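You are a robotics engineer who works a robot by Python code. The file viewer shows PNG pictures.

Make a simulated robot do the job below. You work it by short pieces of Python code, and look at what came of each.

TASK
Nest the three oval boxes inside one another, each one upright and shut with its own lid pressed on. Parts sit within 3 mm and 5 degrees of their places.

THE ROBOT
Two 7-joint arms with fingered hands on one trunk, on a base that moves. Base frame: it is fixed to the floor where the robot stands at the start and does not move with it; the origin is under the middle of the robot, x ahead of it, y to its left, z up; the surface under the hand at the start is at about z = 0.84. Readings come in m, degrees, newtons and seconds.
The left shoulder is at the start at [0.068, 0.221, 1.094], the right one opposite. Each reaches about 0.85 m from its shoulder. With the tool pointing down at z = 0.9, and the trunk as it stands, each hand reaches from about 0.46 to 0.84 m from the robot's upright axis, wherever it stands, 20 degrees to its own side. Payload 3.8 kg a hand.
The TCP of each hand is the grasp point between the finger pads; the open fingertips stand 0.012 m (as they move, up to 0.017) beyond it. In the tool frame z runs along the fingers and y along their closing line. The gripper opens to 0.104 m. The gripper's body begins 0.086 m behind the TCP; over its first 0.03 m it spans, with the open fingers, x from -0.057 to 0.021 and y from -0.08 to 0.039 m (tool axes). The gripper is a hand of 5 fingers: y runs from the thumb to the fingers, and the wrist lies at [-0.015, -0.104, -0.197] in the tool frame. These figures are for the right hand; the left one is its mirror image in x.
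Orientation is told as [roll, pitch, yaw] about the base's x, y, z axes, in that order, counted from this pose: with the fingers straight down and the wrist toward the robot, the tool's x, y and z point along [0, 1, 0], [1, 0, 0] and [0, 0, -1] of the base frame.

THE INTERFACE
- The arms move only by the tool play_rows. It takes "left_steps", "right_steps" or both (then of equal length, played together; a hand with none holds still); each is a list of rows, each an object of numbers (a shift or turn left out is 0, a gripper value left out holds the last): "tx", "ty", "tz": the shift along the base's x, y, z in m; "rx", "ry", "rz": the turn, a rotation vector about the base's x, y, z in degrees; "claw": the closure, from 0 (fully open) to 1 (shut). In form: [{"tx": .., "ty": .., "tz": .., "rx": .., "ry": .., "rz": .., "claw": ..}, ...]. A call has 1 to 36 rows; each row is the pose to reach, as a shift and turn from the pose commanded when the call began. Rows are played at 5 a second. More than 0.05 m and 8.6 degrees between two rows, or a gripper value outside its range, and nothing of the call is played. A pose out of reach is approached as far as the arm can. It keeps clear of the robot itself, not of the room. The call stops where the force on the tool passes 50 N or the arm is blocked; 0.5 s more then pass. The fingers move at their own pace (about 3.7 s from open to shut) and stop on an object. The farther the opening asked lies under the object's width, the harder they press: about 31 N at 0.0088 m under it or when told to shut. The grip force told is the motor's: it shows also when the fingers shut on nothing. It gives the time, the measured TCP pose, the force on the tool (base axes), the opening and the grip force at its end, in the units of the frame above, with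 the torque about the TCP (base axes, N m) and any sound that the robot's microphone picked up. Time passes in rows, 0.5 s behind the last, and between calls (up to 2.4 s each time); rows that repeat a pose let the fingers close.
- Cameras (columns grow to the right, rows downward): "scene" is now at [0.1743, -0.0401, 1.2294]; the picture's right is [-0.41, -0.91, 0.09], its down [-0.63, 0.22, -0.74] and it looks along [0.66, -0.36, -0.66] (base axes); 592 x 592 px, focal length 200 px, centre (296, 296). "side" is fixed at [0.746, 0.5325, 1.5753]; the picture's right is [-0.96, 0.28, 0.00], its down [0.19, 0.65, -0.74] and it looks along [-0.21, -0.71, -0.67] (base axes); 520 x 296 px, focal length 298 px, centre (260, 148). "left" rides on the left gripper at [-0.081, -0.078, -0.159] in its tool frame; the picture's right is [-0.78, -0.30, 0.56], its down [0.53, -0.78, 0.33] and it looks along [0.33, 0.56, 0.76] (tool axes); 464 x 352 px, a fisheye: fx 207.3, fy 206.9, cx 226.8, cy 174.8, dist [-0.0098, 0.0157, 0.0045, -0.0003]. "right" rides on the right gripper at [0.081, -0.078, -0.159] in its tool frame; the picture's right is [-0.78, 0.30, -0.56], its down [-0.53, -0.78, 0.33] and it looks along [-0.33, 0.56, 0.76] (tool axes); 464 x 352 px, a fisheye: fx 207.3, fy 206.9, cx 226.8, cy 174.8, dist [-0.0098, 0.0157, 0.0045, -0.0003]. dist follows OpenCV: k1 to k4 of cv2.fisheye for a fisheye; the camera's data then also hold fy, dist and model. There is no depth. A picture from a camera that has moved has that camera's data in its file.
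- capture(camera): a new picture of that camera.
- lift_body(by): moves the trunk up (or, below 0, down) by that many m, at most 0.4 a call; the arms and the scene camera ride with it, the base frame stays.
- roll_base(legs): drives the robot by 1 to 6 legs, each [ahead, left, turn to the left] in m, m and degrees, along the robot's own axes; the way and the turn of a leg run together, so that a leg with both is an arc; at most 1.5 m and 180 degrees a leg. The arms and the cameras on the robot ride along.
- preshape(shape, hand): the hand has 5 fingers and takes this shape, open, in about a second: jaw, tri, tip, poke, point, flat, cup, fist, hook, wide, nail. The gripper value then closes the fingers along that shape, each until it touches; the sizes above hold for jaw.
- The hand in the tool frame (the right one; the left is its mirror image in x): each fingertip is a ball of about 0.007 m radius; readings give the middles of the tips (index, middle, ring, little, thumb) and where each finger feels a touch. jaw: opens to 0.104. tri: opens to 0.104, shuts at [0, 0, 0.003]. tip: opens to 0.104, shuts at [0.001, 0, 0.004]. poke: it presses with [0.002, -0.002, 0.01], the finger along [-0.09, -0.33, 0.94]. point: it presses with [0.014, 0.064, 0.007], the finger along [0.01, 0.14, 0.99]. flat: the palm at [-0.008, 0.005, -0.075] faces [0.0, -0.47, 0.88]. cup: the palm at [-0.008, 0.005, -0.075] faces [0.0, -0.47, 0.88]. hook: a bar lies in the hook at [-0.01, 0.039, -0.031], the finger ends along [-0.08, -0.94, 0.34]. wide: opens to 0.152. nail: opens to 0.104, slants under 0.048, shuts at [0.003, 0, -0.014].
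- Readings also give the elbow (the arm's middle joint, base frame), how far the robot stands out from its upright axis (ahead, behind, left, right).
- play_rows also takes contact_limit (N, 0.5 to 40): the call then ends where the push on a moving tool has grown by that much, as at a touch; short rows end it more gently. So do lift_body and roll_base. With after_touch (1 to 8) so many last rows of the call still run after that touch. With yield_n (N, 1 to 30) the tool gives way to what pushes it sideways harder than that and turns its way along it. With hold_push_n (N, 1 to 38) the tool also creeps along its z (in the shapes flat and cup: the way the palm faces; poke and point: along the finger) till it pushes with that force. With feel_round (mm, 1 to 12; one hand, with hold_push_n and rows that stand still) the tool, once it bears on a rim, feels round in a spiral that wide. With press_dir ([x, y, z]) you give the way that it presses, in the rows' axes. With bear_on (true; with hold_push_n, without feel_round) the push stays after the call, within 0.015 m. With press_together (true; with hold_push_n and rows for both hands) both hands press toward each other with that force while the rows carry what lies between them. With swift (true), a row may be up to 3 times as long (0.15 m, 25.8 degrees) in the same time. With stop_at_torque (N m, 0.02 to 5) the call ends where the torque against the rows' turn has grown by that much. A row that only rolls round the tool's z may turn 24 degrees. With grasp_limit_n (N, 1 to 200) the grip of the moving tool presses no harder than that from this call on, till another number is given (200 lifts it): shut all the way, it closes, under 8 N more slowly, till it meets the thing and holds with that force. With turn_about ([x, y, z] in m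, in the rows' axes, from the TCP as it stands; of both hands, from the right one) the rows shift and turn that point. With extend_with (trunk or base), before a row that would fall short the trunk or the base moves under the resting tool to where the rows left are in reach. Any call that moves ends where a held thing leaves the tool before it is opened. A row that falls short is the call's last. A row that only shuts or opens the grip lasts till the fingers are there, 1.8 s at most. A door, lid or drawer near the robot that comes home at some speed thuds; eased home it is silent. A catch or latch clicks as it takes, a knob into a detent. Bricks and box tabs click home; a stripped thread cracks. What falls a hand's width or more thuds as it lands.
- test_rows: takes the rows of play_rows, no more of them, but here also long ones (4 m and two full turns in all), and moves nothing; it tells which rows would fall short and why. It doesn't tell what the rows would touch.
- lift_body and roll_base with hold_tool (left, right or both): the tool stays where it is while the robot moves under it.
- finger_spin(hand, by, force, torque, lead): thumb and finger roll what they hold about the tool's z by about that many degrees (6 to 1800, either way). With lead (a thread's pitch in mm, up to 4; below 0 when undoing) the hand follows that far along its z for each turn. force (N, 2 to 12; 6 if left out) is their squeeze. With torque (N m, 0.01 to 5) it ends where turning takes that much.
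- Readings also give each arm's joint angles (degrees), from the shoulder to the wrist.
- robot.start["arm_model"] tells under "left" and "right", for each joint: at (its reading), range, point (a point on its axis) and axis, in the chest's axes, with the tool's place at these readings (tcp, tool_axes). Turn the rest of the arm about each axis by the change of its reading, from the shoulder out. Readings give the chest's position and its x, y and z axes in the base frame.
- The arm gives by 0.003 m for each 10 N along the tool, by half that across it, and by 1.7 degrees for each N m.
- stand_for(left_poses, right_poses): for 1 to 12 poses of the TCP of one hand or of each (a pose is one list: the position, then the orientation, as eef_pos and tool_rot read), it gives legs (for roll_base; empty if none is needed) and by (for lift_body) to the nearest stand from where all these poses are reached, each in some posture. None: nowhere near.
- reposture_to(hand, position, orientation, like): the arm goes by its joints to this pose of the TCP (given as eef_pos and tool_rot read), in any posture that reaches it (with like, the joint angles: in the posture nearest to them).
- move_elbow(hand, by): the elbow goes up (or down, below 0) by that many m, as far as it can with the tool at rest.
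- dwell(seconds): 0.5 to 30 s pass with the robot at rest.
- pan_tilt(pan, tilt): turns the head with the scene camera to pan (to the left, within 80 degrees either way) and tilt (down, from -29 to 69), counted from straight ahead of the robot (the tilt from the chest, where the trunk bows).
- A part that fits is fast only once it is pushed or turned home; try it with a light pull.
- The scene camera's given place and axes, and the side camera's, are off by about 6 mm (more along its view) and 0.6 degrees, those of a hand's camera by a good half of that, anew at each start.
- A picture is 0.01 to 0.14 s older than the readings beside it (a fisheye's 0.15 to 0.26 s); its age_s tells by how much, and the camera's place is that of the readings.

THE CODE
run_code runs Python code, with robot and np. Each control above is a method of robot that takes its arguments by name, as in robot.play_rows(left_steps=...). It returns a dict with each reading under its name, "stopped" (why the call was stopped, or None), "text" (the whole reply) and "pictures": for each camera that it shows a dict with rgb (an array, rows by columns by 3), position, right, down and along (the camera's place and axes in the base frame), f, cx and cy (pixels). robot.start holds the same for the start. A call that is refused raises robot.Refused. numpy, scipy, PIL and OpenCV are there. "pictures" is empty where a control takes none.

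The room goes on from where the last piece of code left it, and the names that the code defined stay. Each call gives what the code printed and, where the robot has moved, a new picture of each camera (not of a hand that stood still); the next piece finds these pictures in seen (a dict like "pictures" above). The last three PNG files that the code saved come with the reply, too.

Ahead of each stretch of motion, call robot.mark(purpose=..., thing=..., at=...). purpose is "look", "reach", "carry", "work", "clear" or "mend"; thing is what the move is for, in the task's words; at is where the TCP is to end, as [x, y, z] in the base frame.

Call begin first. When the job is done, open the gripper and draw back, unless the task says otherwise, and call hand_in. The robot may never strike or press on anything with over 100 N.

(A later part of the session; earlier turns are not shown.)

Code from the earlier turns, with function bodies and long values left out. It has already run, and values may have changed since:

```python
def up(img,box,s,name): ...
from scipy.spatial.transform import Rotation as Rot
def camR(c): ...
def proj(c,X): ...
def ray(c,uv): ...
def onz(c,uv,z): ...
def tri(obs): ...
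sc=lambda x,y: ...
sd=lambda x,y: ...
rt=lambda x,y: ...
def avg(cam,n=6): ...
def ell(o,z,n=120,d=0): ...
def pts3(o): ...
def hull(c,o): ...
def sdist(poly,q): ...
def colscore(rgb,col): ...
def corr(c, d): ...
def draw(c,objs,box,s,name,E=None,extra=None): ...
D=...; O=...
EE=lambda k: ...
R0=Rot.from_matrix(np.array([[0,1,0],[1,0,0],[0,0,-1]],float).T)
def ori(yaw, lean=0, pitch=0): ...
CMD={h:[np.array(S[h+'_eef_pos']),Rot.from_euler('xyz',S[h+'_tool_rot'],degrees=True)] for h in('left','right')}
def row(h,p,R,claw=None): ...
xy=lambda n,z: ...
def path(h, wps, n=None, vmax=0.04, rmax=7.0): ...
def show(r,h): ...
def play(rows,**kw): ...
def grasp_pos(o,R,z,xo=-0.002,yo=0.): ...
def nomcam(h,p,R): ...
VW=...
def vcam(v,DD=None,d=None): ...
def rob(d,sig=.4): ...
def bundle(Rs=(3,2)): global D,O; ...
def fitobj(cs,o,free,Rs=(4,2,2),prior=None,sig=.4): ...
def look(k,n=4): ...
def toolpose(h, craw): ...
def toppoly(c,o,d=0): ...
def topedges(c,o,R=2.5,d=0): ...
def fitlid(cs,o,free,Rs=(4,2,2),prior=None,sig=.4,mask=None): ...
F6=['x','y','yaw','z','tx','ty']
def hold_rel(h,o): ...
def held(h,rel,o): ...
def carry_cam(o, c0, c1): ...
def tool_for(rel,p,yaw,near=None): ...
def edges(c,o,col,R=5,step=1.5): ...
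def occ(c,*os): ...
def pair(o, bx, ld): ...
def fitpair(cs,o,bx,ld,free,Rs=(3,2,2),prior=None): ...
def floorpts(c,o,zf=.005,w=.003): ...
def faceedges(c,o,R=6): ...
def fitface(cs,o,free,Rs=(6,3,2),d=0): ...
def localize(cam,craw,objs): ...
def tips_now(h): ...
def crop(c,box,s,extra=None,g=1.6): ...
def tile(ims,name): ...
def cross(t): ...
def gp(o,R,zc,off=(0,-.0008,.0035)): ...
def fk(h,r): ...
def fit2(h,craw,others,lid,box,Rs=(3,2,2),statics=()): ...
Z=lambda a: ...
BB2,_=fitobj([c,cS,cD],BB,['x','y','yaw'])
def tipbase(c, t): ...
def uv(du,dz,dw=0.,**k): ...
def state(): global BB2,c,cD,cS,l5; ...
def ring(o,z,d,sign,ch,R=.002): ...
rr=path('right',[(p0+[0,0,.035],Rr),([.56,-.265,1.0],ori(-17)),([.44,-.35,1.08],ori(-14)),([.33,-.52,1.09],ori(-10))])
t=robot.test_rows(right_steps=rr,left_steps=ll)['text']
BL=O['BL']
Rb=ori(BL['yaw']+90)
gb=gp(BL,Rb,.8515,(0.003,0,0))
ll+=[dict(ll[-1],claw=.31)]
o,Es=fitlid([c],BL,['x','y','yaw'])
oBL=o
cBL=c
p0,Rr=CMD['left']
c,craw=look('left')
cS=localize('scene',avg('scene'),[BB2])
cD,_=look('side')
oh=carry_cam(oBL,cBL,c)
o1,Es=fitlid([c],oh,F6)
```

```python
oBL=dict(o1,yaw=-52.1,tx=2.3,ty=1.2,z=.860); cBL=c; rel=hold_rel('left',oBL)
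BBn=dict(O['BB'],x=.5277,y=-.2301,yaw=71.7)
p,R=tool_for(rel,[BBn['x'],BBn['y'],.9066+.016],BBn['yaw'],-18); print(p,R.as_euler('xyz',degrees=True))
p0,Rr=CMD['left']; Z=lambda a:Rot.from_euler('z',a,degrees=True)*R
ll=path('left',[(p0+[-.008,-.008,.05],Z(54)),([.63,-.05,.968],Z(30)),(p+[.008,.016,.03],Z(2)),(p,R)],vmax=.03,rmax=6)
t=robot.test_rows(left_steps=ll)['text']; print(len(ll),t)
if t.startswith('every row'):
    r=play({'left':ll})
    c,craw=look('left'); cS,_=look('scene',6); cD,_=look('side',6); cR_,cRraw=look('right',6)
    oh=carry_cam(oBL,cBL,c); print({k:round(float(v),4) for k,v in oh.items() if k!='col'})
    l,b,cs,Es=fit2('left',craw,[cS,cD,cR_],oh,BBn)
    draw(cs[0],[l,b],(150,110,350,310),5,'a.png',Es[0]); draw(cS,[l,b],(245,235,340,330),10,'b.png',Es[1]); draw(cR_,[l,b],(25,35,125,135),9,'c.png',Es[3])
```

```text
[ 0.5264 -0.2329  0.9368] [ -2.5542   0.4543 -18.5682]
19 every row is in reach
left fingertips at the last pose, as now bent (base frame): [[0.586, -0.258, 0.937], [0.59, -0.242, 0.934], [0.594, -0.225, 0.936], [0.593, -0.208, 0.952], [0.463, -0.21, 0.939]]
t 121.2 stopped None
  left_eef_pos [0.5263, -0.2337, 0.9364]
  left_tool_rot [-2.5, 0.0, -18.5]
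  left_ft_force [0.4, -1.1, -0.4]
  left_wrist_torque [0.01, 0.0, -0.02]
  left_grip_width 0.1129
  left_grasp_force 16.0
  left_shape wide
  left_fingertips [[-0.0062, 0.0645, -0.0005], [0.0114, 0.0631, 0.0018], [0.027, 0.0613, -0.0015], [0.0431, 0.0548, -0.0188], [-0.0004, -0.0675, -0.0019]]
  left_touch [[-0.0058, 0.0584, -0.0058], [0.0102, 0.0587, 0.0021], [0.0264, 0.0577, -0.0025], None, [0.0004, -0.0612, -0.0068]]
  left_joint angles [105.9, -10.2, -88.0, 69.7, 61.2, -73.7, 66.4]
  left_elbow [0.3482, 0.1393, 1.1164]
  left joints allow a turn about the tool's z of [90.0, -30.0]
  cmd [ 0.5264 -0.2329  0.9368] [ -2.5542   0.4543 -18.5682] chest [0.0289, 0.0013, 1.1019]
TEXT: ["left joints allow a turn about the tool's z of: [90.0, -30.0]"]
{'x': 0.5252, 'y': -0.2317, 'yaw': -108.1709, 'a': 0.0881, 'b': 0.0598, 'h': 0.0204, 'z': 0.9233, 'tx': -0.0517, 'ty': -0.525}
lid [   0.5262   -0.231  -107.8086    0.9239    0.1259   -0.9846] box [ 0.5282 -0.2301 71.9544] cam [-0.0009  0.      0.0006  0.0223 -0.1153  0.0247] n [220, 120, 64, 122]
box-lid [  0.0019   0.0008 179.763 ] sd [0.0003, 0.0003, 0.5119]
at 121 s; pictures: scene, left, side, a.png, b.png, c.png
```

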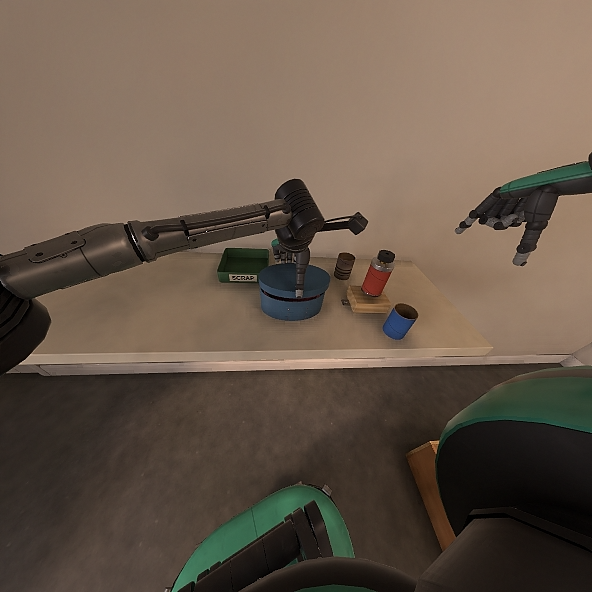

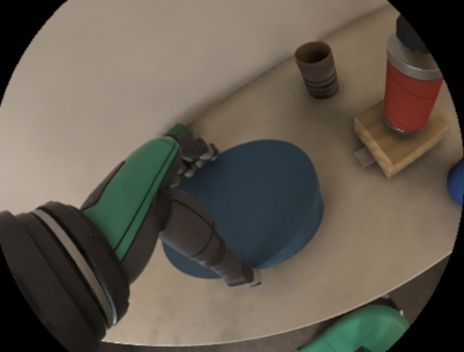

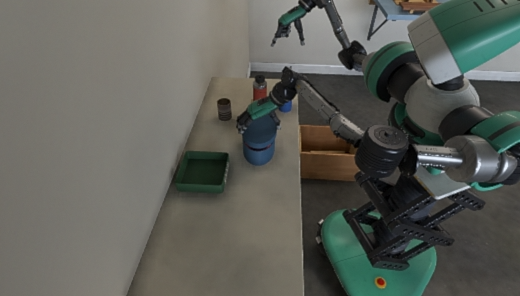

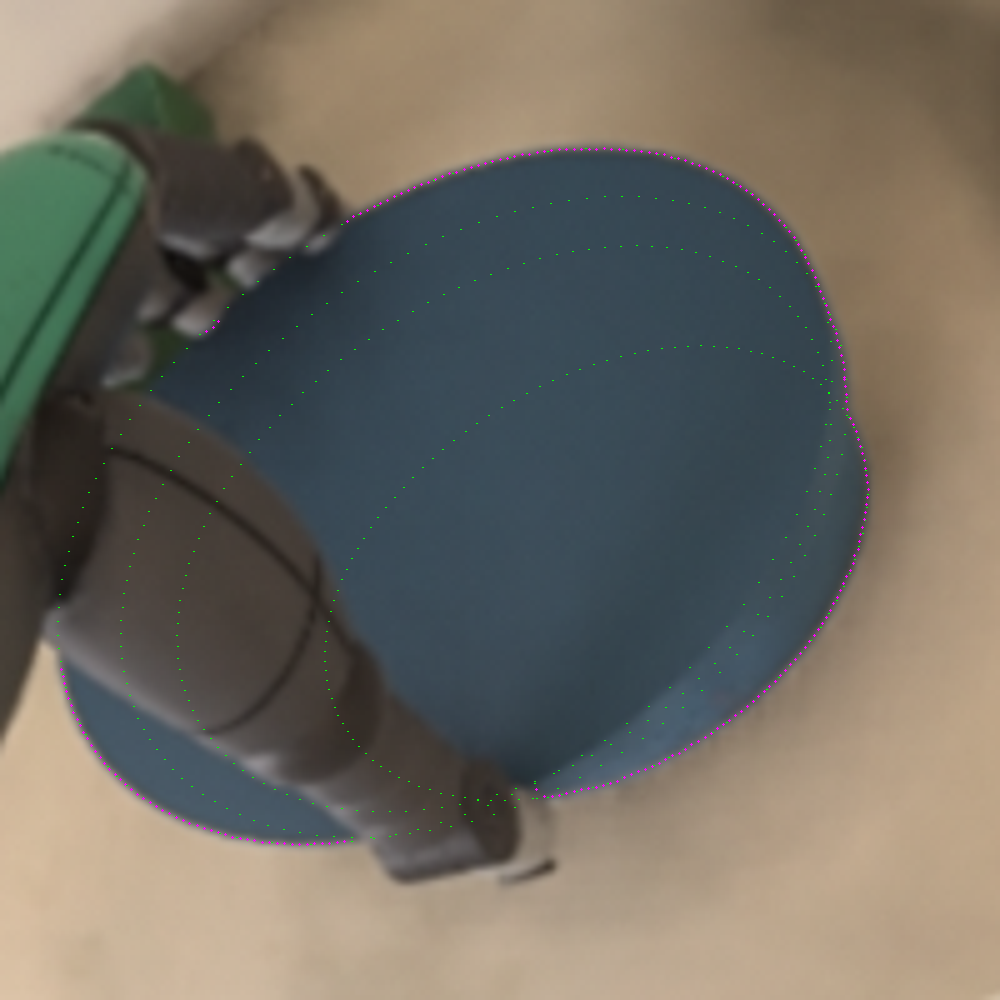

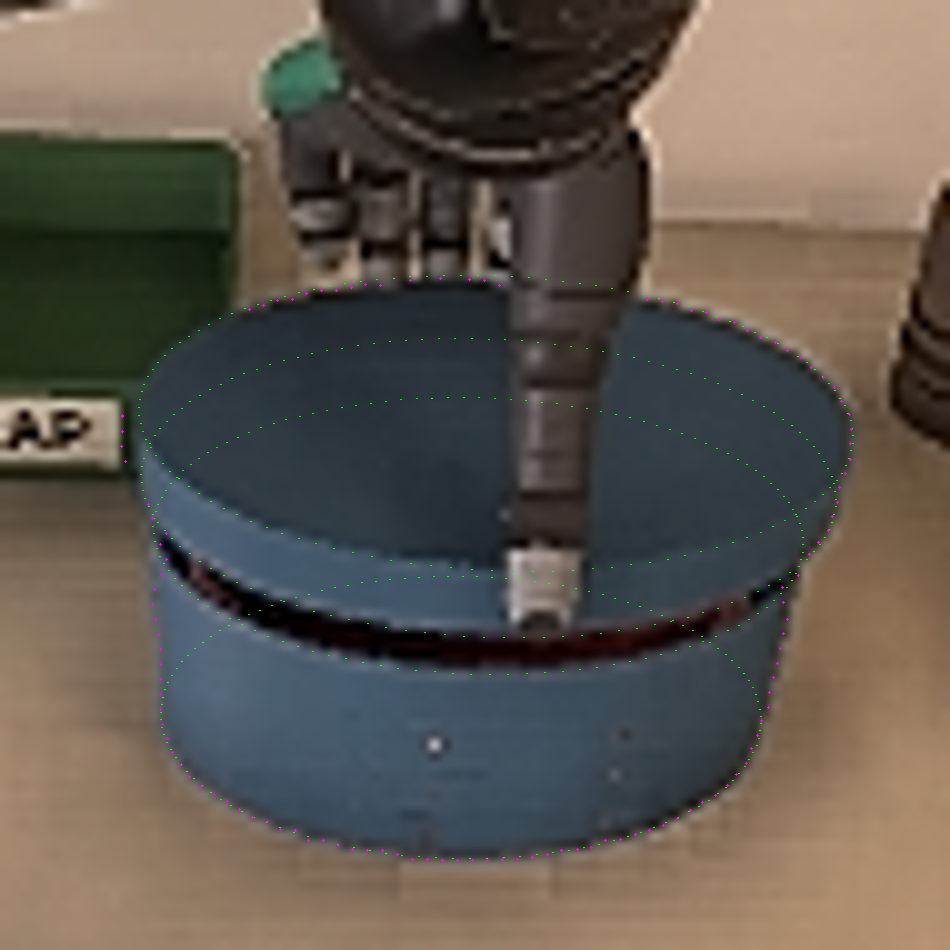

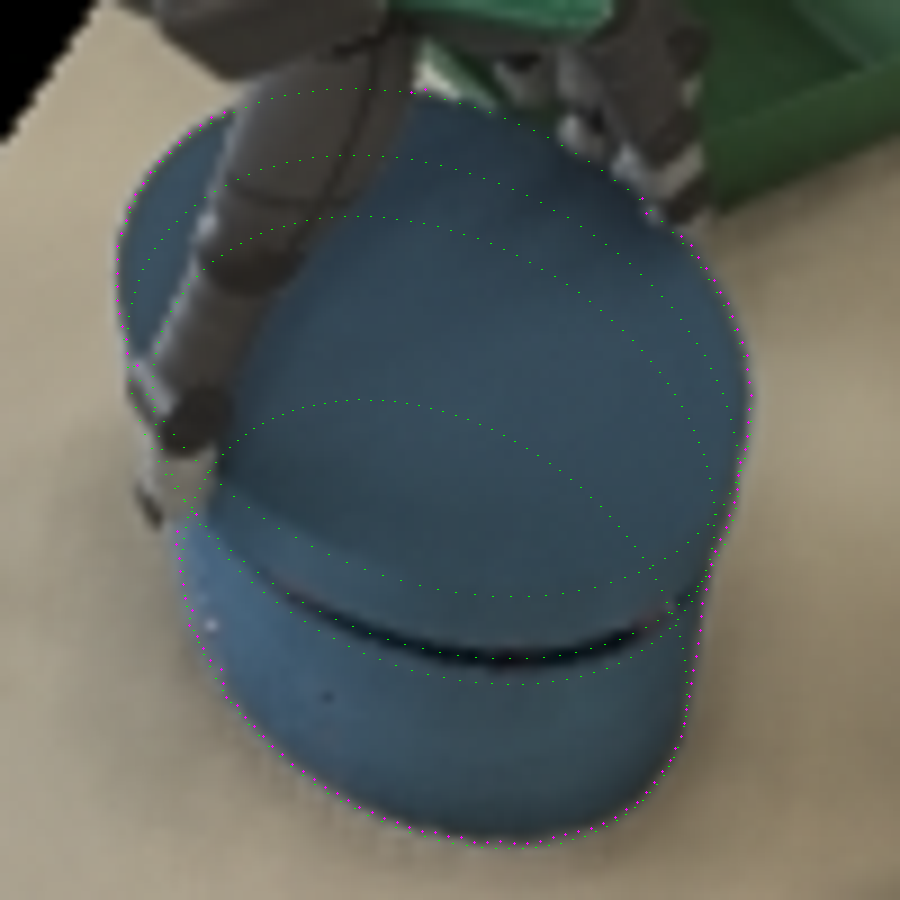

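```python
oBL=l; cBL=cs[0]; zB0=CMD['left'][0][2]
rows=[dict(tx=.002*min(1,i/2),ty=.0009*min(1,i/2),ry=.7*min(1,i/2),rz=-.15*min(1,i/2),tz=-z) for i,z in enumerate([0,.004,.008,.012,.015,.017,.019,.021,.0235,.026,.0285,.0305,.0325,.0345,.036,.0375]) if i]
r=play({'left':rows},contact_limit=4)
print('sunk',zB0-r['left_eef_pos'][2])
c,craw=look('left'); cS,_=look('scene',6); cD,_=look('side',6); cR_,cRraw=look('right',6)
oh=carry_cam(oBL,cBL,c); l,b,cs,Es=fit2('left',craw,[cS,cD,cR_],oh,BBn)
draw(cS,[l,b],(245,235,340,330),9,'b.png',Es[1])
```

```text
t 124.3 stopped stopped in row 13 (left hand): the force on the tool changed by as much as was asked; the commanded pose now lies on the row's line, as far along as the tool got
  left_eef_pos [0.5289, -0.2317, 0.9058]
  left_tool_rot [-2.8, 0.6, -18.6]
  left_ft_force [0.2, -0.8, 0.6]
  left_wrist_torque [-0.04, -0.01, 0.01]
  left_grip_width 0.1136
  left_grasp_force 15.7
  left_shape wide
  left_fingertips [[-0.0049, 0.064, -0.0001], [0.0114, 0.0631, 0.0018], [0.0278, 0.0606, -0.0001], [0.0431, 0.0548, -0.0188], [0.0013, -0.0675, -0.0027]]
  left_touch [[-0.0051, 0.0574, -0.006], [0.0099, 0.0581, 0.0017], [0.0262, 0.0567, -0.0013], None, [0.0013, -0.062, -0.0068]]
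  left_joint angles [102.7, -10.1, -89.6, 69.3, 59.2, -71.6, 66.9]
  left_elbow [0.3505, 0.1408, 1.0993]
  left joints allow a turn about the tool's z of [80.0, -30.0]
  stopped in row 13 (left hand) the force on the tool changed by as much as was asked; the commanded pose now lies on the row's line, as far along as the tool got
  cmd [ 0.5289 -0.2317  0.9058] [ -2.8   0.6 -18.6] chest [0.029, 0.0013, 1.1019]
TEXT: ["left joints allow a turn about the tool's z of: [80.0, -30.0]", "stopped in row 13 (left hand): the force on the tool changed by as much as was asked; the commanded pose now lies on the row's line, as far along as the tool got"]
sunk 0.030952339715072164
lid [   0.5278   -0.2295 -107.816     0.8932   -0.2633   -0.0493] box [ 0.5277 -0.2292 71.8814] cam [-0.0014 -0.0001  0.001   0.0514 -0.1673  0.0236] n [219, 107, 56, 105]
box-lid [ -0.0001   0.0002 179.6974] sd [0.0003, 0.0003, 0.5523]
at 124 s; pictures: scene, left, side, b.png
```

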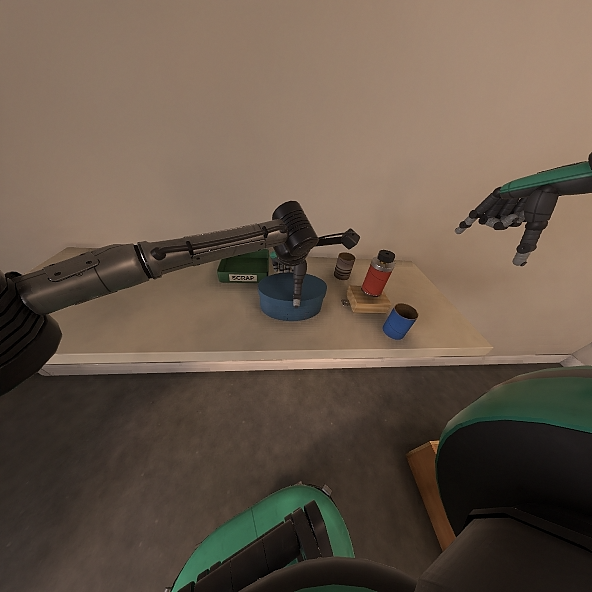

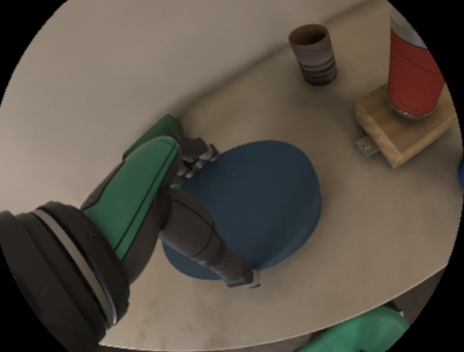

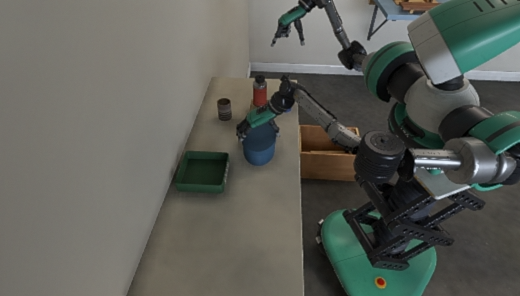

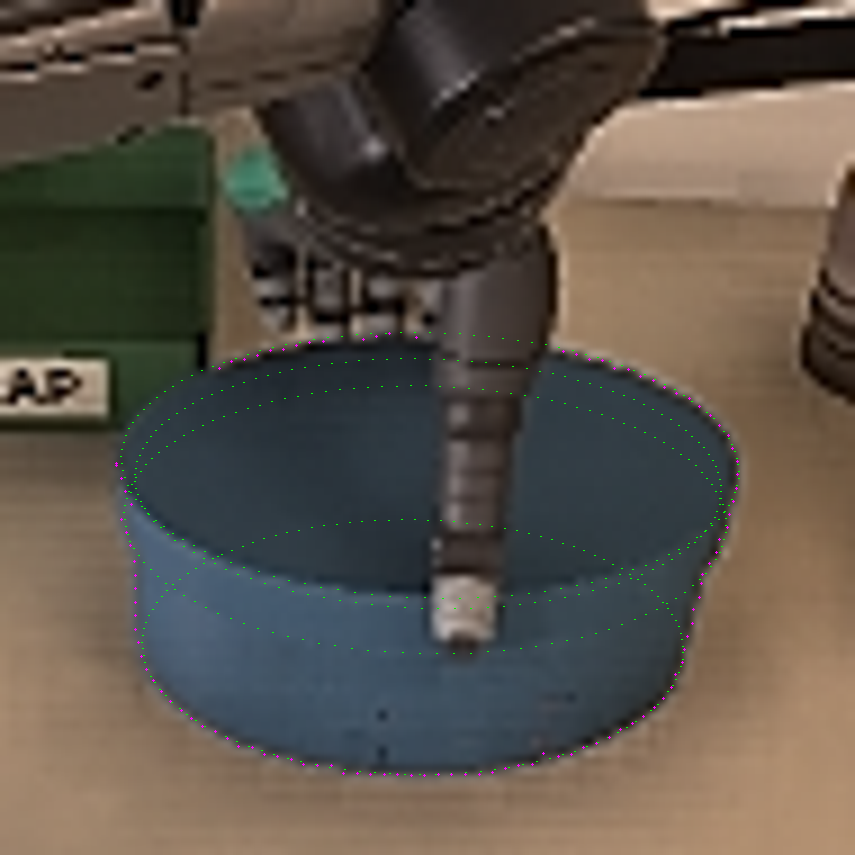

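```python
robot.mark(purpose='work',thing='lid of the large blue box',at=[.529,-.232,.903])
r=play({'left':[dict(tz=-.0015*i) for i in range(1,9)]},contact_limit=17)
print('sunk',zB0-r['left_eef_pos'][2])
```

```text
t 126.3 stopped None
  left_eef_pos [0.5289, -0.2319, 0.9029]
  left_tool_rot [-2.9, 0.3, -19.0]
  left_ft_force [0.0, 0.9, 14.3]
  left_wrist_torque [-0.06, -0.41, 0.06]
  left_grip_width 0.1134
  left_grasp_force 15.6
  left_shape wide
  left_fingertips [[-0.0061, 0.064, 0.0006], [0.0114, 0.0631, 0.0018], [0.0278, 0.0606, -0.0001], [0.0431, 0.0548, -0.0188], [0.0013, -0.0675, -0.0027]]
  left_touch [[-0.0058, 0.0584, -0.0079], [0.0106, 0.0581, 0.0017], [0.0259, 0.0566, -0.002], None, [0.0005, -0.0615, -0.0071]]
  left_joint angles [102.0, -9.8, -89.8, 69.5, 58.5, -71.0, 66.7]
  left_elbow [0.3497, 0.1429, 1.0966]
  left joints allow a turn about the tool's z of [80.0, -30.0]
  heard snap
  cmd [ 0.5289 -0.2317  0.8938] [ -2.8   0.6 -18.6] chest [0.0268, -0.0002, 1.1023]
TEXT: ["left joints allow a turn about the tool's z of: [80.0, -30.0]", 'heard: snap']
sunk 0.03385233971507218
at 126 s; pictures: scene, left, side
```

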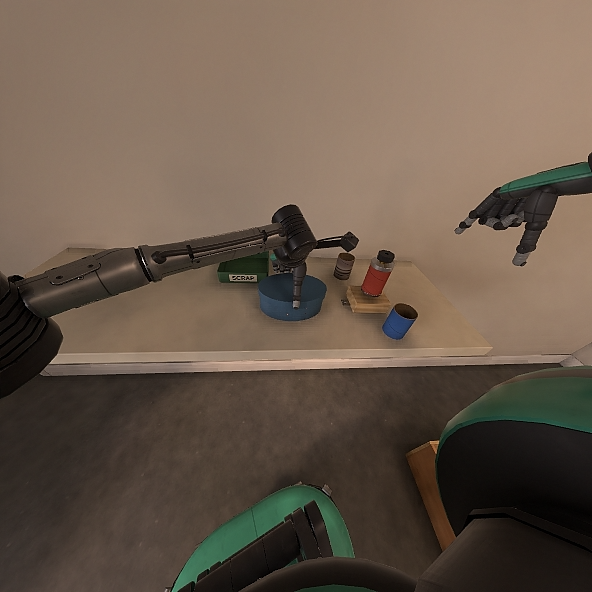

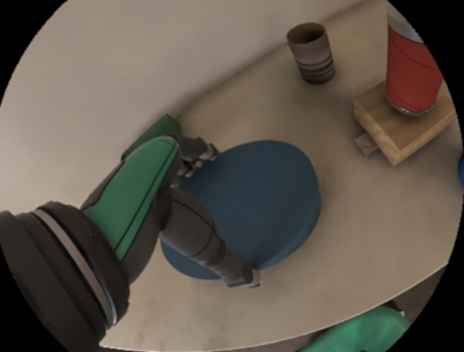

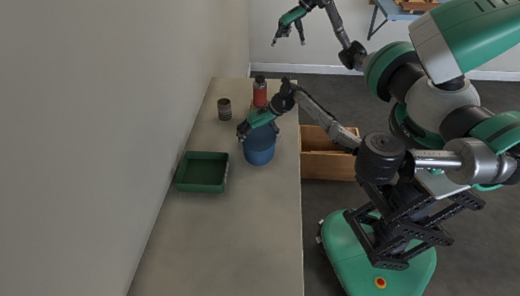

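```python
rows=[dict(tz=z) for z in(.004,.008,.011,.013,.0145,.016,.016,.016,.016)]
r=play({'left':rows})
c,craw=look('left'); cS,_=look('scene',6); cD,_=look('side',6); cR_,cRraw=look('right',6)
op,Es=fitpair([cS,cD,cR_],dict(x=.5277,y=-.2295,yaw=71.9,z=.844,tx=0,ty=0,g=.051),'BB','BL',F6+['g'])
```

```text
t 128.2 stopped None
  left_eef_pos [0.5297, -0.231, 0.91]
  left_tool_rot [-2.7, 1.2, -19.1]
  left_ft_force [0.3, 0.1, -2.3]
  left_mean force [-0.07, -0.16, -2.66]
  left_wrist_torque [-0.01, 0.01, 0.01]
  left_grip_width 0.1121
  left_grasp_force 16.2
  left_shape wide
  left_fingertips [[-0.0061, 0.064, 0.0006], [0.0114, 0.0631, 0.0018], [0.0268, 0.0605, 0.001], [0.0431, 0.0548, -0.0188], [-0.0004, -0.0678, -0.0027]]
  left_touch [[-0.0057, 0.0579, -0.0062], [0.0113, 0.059, 0.0018], [0.0259, 0.0562, -0.0022], None, [0.0001, -0.0623, -0.0055]]
  left_joint angles [102.6, -9.9, -88.7, 69.1, 59.6, -72.1, 65.6]
  left_elbow [0.3482, 0.1443, 1.1007]
  left joints allow a turn about the tool's z of [80.0, -30.0]
  cmd [ 0.5289 -0.2317  0.9098] [ -2.8   0.6 -18.6] chest [0.0297, -0.0007, 1.1018]
TEXT: ["left joints allow a turn about the tool's z of: [80.0, -30.0]"]
{'x': (0.5271, 0.0004), 'y': (-0.2267, 0.0003), 'yaw': (71.4596, 0.4608), 'z': (0.8461, 0.0005), 'tx': (0.9206, 0.2727), 'ty': (0.7811, 0.2974), 'g': (0.0507, 0.0006)} n [106, 56, 106] [32, 22, 21]
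at 128 s; pictures: scene, left, side
```

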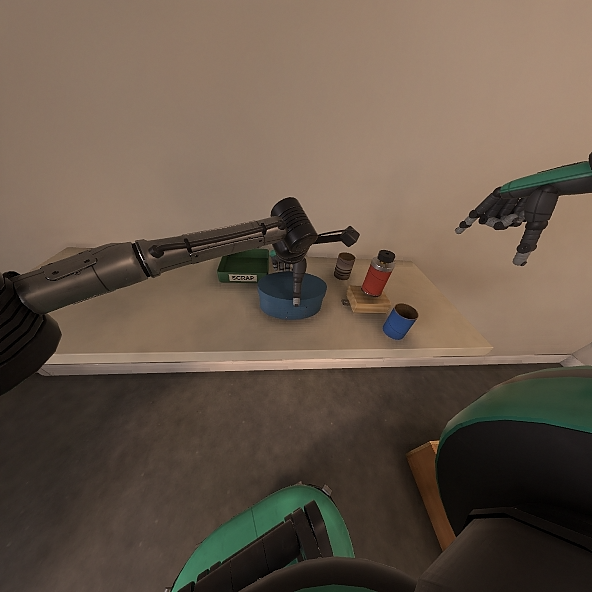

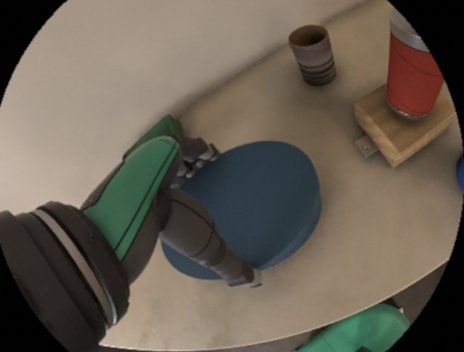

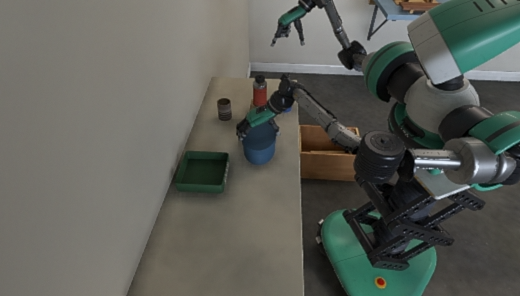

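```python
a=dict(tx=.003,ty=-.003,rx=-.5,ry=-.6)
rows=[dict(tx=.001,ty=-.001,tz=-.0008,rx=-.2,ry=-.2),dict(tx=.0022,ty=-.0022,tz=-.002,rx=-.4,ry=-.4)]+[dict(a,tz=-z) for z in(.0033,.0046,.0058,.0068)]
r=play({'left':rows})
if r['left_ft_force'][2]>-1.2:
    robot.mark(purpose='clear',thing='nested boxes',at=[.50,.02,1.04])
    p0,Rr=CMD['left']
    ll=[dict(claw=.10)]+path('left',[(p0+[0,0,.05],Rr),([.515,-.15,1.01],ori(-10)),([.50,.02,1.04],ori(0))],vmax=.035)
    ll[4]['claw']=.05; ll[5]['claw']=0.
    t=robot.test_rows(left_steps=ll)['text']; print(t)
    if t.startswith('every row'):
        r=play({'left':ll})
        c,craw=look('left',6); cS,_=look('scene',6); cD,_=look('side',6); cR_,cRraw=look('right',6)
        op,Es=fitpair([cS,cD,cR_,c],dict(x=.5305,y=-.2305,yaw=71.9,z=.8407,tx=0,ty=0,g=.051),'BB','BL',F6+['g'])
        tile([crop(vcam(VW[0]),(205,230,485,350),3,g=1.3),crop(cS,(205,230,485,350),3,g=1.3)],'a.png')
        draw(cS,pair(op,'BB','BL'),(245,250,340,335),9,'b.png')
```

```text
t 129.7 stopped None
  left_eef_pos [0.533, -0.2337, 0.905]
  left_tool_rot [-3.0, 0.2, -19.0]
  left_ft_force [0.2, 0.0, -0.9]
  left_wrist_torque [-0.02, -0.11, 0.0]
  left_grip_width 0.1137
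  left_grasp_force 16.2
  left_shape wide
  left_fingertips [[-0.0061, 0.064, 0.0006], [0.0114, 0.0631, 0.0018], [0.0282, 0.0613, -0.0001], [0.0431, 0.0548, -0.0188], [0.0008, -0.0682, -0.0027]]
  left_touch [[-0.0057, 0.0577, -0.0059], [0.0107, 0.0578, 0.0024], [0.0264, 0.0564, -0.0022], None, [0.0009, -0.0624, -0.0065]]
  left_joint angles [101.9, -10.2, -89.3, 68.7, 58.2, -71.0, 66.2]
  left_elbow [0.3469, 0.1393, 1.0966]
  left joints allow a turn about the tool's z of [80.0, -30.0]
  cmd [ 0.5319 -0.2347  0.903 ] [ -3.0825  -0.1281 -18.6012] chest [0.0295, -0.0006, 1.1019]
TEXT: ["left joints allow a turn about the tool's z of: [80.0, -30.0]"]
every row is in reach
left fingertips at the last pose, as now bent (base frame): [[0.564, 0.014, 1.041], [0.563, 0.031, 1.039], [0.561, 0.048, 1.041], [0.555, 0.064, 1.059], [0.432, 0.022, 1.044]]
t 134.1 stopped None
  left_eef_pos [0.4988, 0.0206, 1.0422]
  left_tool_rot [-0.2, 0.1, -0.2]
  left_ft_force [-1.1, -0.6, -0.4]
  left_wrist_torque [0.01, -0.02, -0.01]
  left_grip_width 0.1519
  left_grasp_force 0.0
  left_shape wide
  left_fingertips [[-0.0054, 0.0833, -0.0147], [0.0108, 0.0823, -0.0123], [0.0279, 0.0842, -0.0166], [0.0445, 0.0748, -0.0344], [0.0013, -0.0839, -0.0143]]
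  left_joint angles [117.6, 31.6, -81.7, 110.5, 72.4, -93.1, 77.0]
  left_elbow [0.3213, 0.3525, 1.1702]
  left joints allow a turn about the tool's z of [160.0, -120.0]
  cmd [0.5  0.02 1.04] [0. 0. 0.] chest [0.0294, -0.0006, 1.1019]
TEXT: ["left joints allow a turn about the tool's z of: [160.0, -120.0]"]
{'x': (0.5353, 0.0003), 'y': (-0.23, 0.0002), 'yaw': (70.4575, 0.3262), 'z': (0.8372, 0.0005), 'tx': (0.0252, 0.2176), 'ty': (-1.3074, 0.2563), 'g': (0.0529, 0.0005)} n [118, 68, 135, 193] [32, 16, 24, 26]
at 134 s; pictures: scene, left, side, a.png, b.png
```

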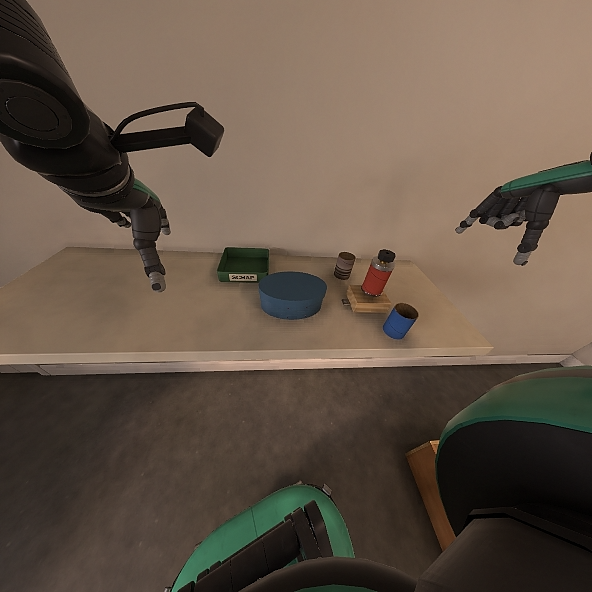

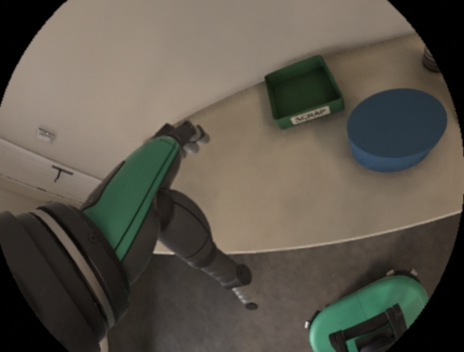

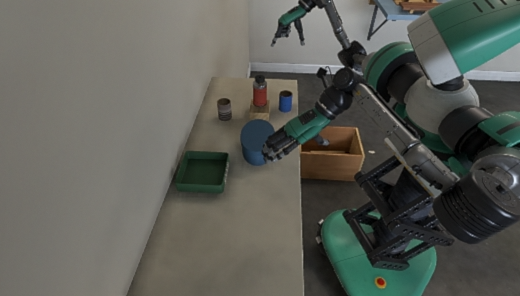

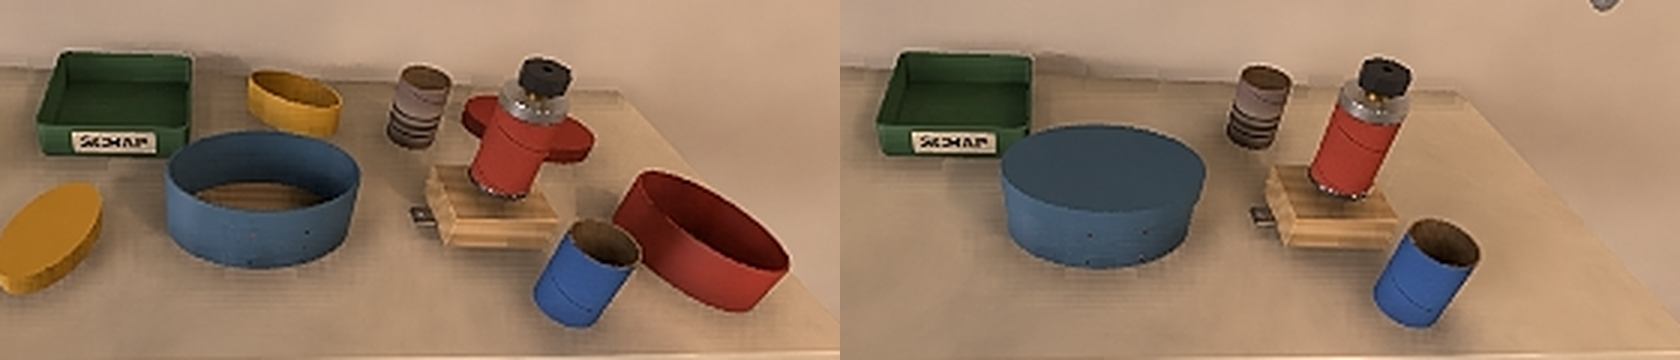

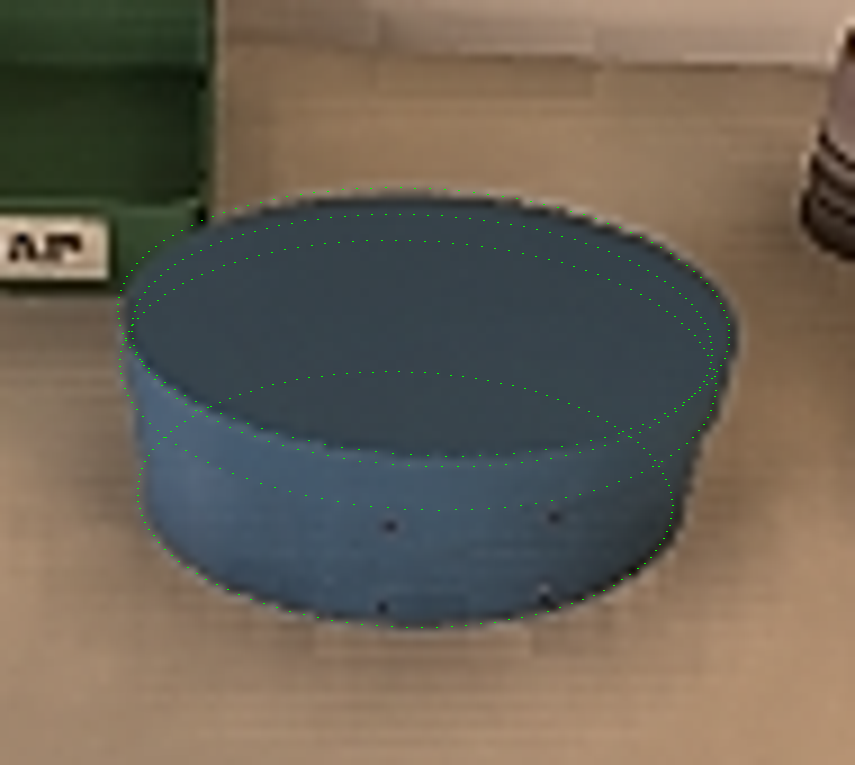

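```python
for n,cc in [('scene',cS),('side',cD),('right',cR_),('left',c)]:
    print(n); o,_=fitpair([cc],dict(x=.532,y=-.231,yaw=71.5,z=.8406,tx=0,ty=0,g=.051),'BB','BL',['x','y','yaw','g']); print('  lid overlap',O['BB']['h']-o['g'])
fitpair([cS,cD],dict(x=.532,y=-.231,yaw=71.5,z=.8406,tx=0,ty=0,g=.051),'BB','BL',F6+['g']);
```

```text
scene
{'x': (0.531, 0.0005), 'y': (-0.2308, 0.0005), 'yaw': (71.5186, 0.9181), 'g': (0.05, 0.0005)} n [119] [31]
  lid overlap 0.015887028892351183
side
{'x': (0.5314, 0.0005), 'y': (-0.2303, 0.0011), 'yaw': (71.1531, 1.3617), 'g': (0.0505, 0.0011)} n [66] [14]
  lid overlap 0.0153150431907551
right
{'x': (0.5315, 0.0003), 'y': (-0.2307, 0.0003), 'yaw': (71.0223, 0.4888), 'g': (0.0505, 0.0005)} n [137] [25]
  lid overlap 0.0153314126484074
left
{'x': (0.5344, 0.0002), 'y': (-0.2292, 0.0002), 'yaw': (71.0642, 0.2937), 'g': (0.0505, 0.0003)} n [194] [27]
  lid overlap 0.015382217808570346
{'x': (0.5314, 0.0005), 'y': (-0.2309, 0.0005), 'yaw': (71.4235, 0.8135), 'z': (0.8402, 0.0007), 'tx': (0.0039, 0.3419), 'ty': (-0.2249, 0.3755), 'g': (0.0502, 0.0006)} n [119, 68] [31, 15]
at 134 s; pictures: none, as the robot has not moved
```

Request:
hand_in()

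```text
Handed in.
```

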